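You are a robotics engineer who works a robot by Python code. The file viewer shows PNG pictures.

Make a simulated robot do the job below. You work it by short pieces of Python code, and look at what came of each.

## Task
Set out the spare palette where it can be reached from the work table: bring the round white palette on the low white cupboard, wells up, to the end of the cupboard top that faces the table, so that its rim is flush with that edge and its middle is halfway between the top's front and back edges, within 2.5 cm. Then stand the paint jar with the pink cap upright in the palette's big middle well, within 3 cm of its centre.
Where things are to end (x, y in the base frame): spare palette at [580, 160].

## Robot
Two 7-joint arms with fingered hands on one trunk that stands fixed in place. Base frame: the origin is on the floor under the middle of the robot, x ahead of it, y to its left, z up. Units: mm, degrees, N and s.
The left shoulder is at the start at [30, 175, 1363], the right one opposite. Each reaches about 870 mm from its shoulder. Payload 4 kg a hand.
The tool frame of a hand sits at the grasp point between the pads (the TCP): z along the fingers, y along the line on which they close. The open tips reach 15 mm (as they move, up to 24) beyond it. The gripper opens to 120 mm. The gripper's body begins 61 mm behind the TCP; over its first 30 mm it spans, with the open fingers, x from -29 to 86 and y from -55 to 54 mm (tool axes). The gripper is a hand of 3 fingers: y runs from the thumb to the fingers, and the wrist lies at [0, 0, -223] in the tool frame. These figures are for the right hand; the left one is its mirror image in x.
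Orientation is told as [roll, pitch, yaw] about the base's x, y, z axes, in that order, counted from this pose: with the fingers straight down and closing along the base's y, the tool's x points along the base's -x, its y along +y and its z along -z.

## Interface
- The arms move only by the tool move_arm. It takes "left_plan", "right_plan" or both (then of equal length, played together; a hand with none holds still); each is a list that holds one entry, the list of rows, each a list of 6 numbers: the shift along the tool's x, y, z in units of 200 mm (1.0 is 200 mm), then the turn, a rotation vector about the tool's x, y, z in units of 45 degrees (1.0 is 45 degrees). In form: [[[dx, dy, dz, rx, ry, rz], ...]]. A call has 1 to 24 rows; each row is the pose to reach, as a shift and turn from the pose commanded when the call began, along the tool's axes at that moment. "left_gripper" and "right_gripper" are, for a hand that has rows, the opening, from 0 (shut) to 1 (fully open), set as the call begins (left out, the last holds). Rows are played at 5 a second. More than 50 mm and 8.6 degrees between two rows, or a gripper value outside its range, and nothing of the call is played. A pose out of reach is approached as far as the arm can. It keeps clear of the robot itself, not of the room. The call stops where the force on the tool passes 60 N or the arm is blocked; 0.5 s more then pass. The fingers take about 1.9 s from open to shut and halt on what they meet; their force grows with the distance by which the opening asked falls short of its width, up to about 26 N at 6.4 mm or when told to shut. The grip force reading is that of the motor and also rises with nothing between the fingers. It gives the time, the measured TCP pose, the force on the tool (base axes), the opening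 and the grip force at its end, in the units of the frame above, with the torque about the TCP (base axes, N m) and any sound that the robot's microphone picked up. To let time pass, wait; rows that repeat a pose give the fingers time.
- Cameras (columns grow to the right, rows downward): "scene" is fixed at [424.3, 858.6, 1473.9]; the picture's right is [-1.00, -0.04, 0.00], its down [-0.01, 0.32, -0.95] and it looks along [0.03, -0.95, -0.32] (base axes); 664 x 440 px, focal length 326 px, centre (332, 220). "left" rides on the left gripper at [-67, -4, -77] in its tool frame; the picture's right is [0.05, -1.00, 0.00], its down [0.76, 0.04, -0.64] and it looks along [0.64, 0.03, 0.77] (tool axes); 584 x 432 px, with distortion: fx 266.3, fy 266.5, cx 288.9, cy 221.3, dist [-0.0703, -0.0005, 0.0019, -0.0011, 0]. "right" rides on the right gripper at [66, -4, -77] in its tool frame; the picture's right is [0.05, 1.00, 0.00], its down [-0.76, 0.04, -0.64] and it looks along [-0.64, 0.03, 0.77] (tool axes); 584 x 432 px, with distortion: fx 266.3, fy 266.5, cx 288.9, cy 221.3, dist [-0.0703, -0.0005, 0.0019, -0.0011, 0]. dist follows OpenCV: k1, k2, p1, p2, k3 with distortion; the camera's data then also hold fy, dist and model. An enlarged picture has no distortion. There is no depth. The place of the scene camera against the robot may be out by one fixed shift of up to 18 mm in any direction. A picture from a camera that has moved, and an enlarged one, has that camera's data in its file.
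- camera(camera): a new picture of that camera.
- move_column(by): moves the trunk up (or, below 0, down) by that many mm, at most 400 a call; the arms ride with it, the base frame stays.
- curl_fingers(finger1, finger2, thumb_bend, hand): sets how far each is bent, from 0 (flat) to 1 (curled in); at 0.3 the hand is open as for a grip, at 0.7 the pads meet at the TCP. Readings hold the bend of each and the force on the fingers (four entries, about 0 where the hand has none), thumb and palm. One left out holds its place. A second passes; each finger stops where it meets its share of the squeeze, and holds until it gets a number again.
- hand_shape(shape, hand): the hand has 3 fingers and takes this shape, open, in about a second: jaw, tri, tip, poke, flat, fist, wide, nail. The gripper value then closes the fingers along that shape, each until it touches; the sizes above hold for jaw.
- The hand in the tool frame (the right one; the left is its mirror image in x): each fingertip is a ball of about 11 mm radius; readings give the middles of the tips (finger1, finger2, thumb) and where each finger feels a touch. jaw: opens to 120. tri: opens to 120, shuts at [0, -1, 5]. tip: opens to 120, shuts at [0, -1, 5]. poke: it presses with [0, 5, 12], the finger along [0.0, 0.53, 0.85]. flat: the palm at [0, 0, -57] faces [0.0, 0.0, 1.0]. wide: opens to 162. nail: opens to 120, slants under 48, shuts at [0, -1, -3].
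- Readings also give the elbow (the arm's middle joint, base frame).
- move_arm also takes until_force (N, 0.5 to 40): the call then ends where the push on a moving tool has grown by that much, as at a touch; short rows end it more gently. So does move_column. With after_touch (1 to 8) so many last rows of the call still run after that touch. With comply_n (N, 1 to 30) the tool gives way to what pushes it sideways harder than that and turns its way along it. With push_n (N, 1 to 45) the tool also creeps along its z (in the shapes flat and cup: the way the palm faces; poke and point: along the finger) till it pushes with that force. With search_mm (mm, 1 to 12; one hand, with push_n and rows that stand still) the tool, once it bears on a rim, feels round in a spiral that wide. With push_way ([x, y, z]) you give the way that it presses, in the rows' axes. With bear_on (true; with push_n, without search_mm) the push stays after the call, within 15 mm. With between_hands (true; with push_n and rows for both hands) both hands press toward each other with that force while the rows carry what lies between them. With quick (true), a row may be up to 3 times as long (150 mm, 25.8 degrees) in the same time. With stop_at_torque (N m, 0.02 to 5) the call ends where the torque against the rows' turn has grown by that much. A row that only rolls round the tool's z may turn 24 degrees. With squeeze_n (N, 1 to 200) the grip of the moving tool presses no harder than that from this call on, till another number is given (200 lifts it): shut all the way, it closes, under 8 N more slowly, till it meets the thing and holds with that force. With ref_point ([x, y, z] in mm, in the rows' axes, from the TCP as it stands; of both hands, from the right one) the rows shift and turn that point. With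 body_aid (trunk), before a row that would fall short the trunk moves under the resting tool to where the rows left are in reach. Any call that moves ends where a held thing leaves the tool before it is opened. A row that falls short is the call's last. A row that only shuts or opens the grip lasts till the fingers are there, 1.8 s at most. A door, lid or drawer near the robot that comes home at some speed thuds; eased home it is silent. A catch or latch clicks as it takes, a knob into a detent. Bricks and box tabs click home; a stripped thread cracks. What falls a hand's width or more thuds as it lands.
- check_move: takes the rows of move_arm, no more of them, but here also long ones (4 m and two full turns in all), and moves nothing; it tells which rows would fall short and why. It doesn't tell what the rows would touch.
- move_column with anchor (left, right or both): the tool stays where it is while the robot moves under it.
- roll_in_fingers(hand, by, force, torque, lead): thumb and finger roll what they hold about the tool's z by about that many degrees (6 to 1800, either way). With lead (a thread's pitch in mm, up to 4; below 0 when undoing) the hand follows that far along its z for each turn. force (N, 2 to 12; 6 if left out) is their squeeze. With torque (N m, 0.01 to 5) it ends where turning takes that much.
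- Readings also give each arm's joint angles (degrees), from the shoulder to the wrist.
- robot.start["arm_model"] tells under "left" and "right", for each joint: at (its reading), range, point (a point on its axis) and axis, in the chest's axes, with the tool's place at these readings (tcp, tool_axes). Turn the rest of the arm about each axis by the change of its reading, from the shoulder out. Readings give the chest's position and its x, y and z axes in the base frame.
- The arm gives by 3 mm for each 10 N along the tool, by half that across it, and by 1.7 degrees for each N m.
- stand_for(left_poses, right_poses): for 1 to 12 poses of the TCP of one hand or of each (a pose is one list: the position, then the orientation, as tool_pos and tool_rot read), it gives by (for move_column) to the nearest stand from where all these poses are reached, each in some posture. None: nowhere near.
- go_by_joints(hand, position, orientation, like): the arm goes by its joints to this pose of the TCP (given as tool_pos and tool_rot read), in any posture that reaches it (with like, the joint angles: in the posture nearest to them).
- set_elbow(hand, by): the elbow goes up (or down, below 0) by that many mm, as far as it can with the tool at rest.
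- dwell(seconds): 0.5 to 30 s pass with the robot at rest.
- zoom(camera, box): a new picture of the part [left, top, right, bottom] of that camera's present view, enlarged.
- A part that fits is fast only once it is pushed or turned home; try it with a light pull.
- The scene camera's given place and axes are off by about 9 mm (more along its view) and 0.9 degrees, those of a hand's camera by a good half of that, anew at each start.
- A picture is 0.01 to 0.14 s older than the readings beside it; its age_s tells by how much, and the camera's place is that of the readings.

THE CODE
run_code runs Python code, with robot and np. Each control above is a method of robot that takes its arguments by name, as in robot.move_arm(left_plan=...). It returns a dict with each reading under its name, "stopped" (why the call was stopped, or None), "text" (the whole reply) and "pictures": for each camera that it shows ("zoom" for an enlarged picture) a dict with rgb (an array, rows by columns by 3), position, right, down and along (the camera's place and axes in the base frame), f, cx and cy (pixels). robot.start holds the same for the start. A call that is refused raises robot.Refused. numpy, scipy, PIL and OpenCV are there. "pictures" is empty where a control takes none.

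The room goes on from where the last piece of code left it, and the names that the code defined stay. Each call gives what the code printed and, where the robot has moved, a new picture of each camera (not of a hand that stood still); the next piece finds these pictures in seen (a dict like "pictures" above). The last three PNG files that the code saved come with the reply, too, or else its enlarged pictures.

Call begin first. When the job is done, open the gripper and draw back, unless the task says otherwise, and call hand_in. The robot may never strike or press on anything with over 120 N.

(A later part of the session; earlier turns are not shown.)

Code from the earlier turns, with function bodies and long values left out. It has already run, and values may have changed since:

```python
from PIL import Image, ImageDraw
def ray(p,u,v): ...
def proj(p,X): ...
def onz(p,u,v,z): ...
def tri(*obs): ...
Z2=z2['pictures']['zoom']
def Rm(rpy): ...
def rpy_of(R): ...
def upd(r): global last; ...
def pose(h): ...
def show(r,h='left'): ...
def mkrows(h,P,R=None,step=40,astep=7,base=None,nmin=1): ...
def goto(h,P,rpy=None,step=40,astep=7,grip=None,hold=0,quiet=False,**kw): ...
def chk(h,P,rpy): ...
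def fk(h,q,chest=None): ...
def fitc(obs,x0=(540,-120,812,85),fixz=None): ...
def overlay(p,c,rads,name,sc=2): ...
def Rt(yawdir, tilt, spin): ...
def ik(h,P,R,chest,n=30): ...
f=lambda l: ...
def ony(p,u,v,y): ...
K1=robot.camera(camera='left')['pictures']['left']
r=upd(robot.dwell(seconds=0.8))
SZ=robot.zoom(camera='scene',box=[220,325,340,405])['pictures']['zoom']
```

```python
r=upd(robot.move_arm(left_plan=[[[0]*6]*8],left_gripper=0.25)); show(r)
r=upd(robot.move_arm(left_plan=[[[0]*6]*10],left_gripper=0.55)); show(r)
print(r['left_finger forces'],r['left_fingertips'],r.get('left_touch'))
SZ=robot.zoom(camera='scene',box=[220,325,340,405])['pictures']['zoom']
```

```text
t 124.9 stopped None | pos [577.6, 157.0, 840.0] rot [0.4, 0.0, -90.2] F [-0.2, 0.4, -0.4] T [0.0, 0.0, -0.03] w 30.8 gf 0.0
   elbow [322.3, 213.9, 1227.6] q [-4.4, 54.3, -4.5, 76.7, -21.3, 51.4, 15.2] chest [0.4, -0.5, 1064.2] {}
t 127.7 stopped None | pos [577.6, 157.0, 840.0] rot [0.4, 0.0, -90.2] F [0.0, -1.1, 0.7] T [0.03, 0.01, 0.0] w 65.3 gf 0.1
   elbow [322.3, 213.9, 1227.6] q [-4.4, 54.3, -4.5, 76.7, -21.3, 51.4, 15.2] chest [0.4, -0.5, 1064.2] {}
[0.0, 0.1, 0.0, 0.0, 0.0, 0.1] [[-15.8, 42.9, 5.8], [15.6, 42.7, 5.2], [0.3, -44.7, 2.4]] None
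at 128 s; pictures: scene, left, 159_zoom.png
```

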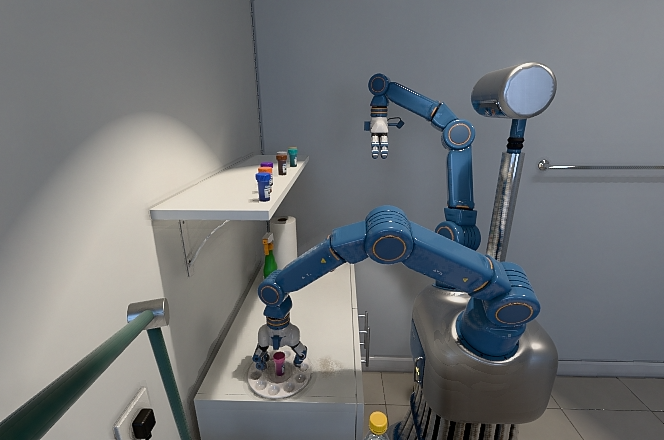

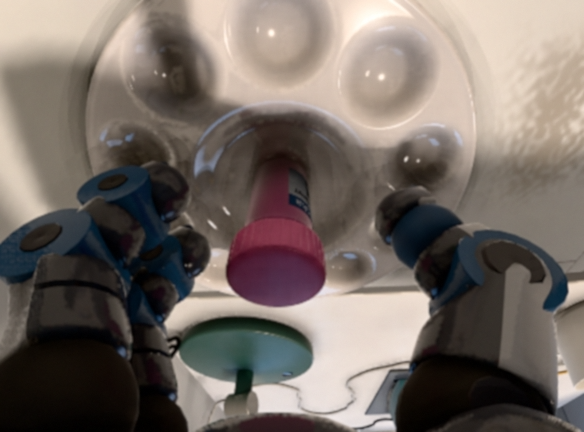

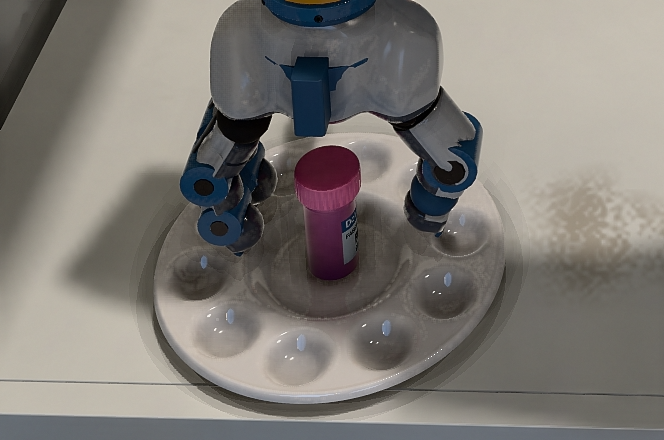

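```python
r=goto('left',[578,157,910],[0,0,-90],step=7)
r=goto('left',[570,130,935],[0,0,-90],step=10,grip=1.0,hold=10)
F1=robot.camera(camera='left')['pictures']['left']
overlay(F1,(580,160),[(85,814),(16,861)],'F1.png')
r=goto('left',[370,130,1030],[0,0,-90],step=25)
r=upd(robot.dwell(seconds=2))
SZ=robot.zoom(camera='scene',box=[190,310,370,430])['pictures']['zoom']
Image.fromarray(SZ['rgb']).save('SZ.png')
SZb=robot.zoom(camera='scene',box=[230,130,330,220])['pictures']['zoom']
Image.fromarray(np.hstack([Z2['rgb'],SZb['rgb']])).save('shelf.png')
```

```text
t 130.4 stopped None | pos [578.6, 158.7, 910.2] rot [-0.2, 0.0, -90.3] F [0.0, 0.3, 0.9] T [-0.02, 0.04, -0.01] w 65.4 gf 0.1
   elbow [302.2, 216.8, 1258.1] q [-6.3, 48.5, -3.7, 74.2, -20.0, 60.4, 14.0] chest [0.4, -0.5, 1064.2] {}
t 133.2 stopped None | pos [569.5, 130.0, 933.5] rot [-0.2, 0.1, -89.8] F [0.6, 0.2, -0.5] T [0.0, 0.02, 0.01] w 118.6 gf 0.1
   elbow [294.6, 202.3, 1270.0] q [-10.1, 46.4, -3.6, 75.6, -19.6, 62.4, 17.6] chest [0.4, -0.5, 1064.2] {}
t 135.5 stopped None | pos [370.3, 131.2, 1030.4] rot [0.4, 0.1, -89.7] F [0.1, 0.4, -0.3] T [-0.01, 0.02, -0.05] w 118.6 gf 0.1
   elbow [112.6, 254.6, 1378.9] q [-20.4, 9.6, -3.1, 118.3, -21.9, 59.9, 29.9] chest [0.3, -0.5, 1064.2] {}
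at 137 s; pictures: scene, left, F1.png, SZ.png, shelf.png
```

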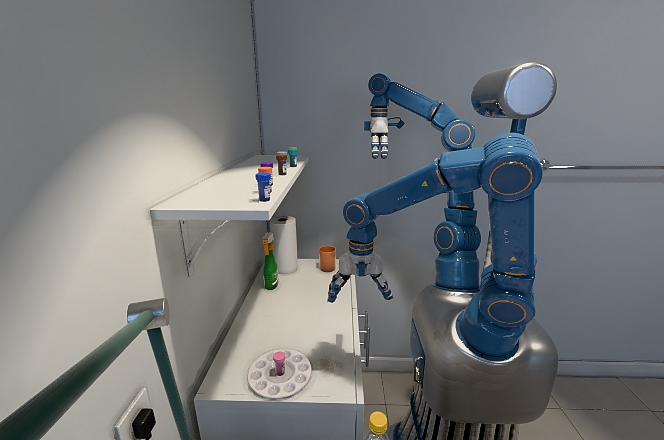

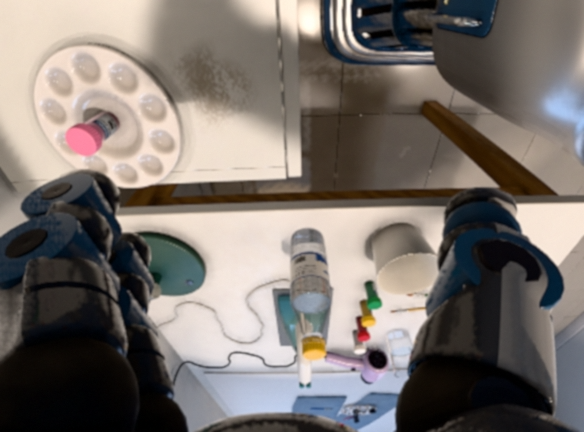

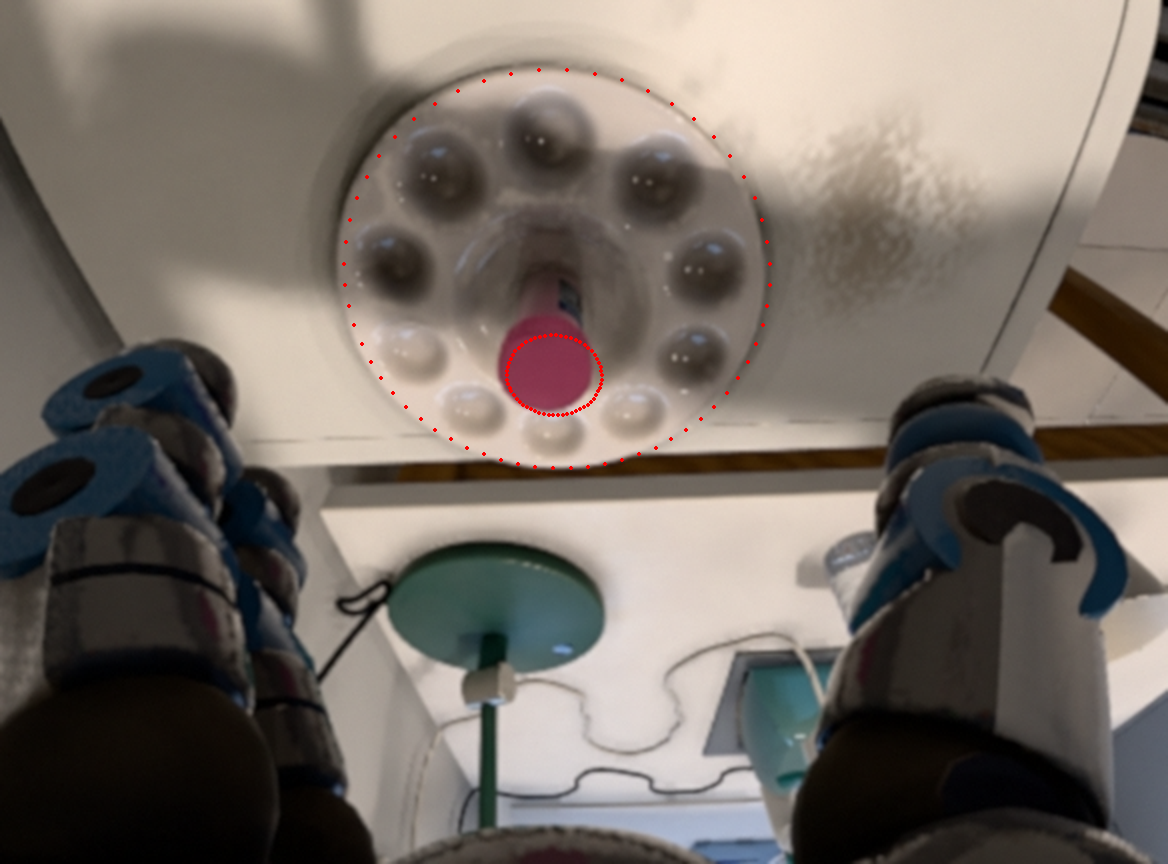

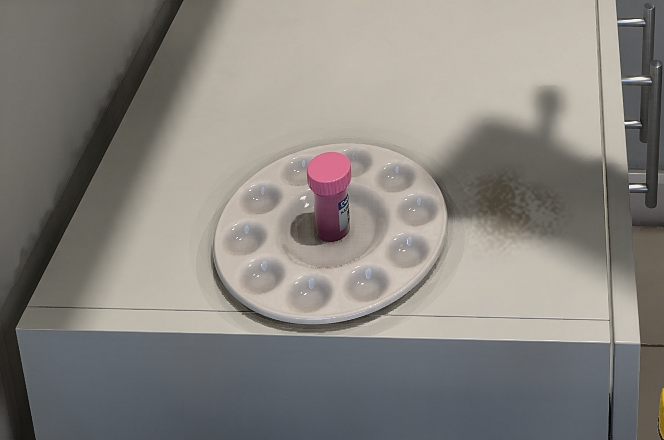

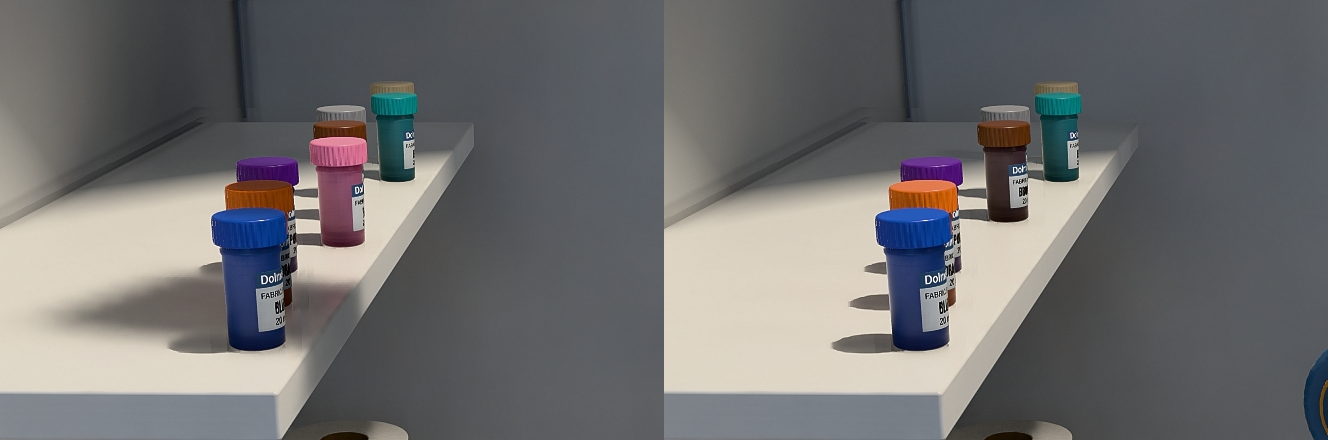

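Request:
hand_in()

```text
Handed in.
```

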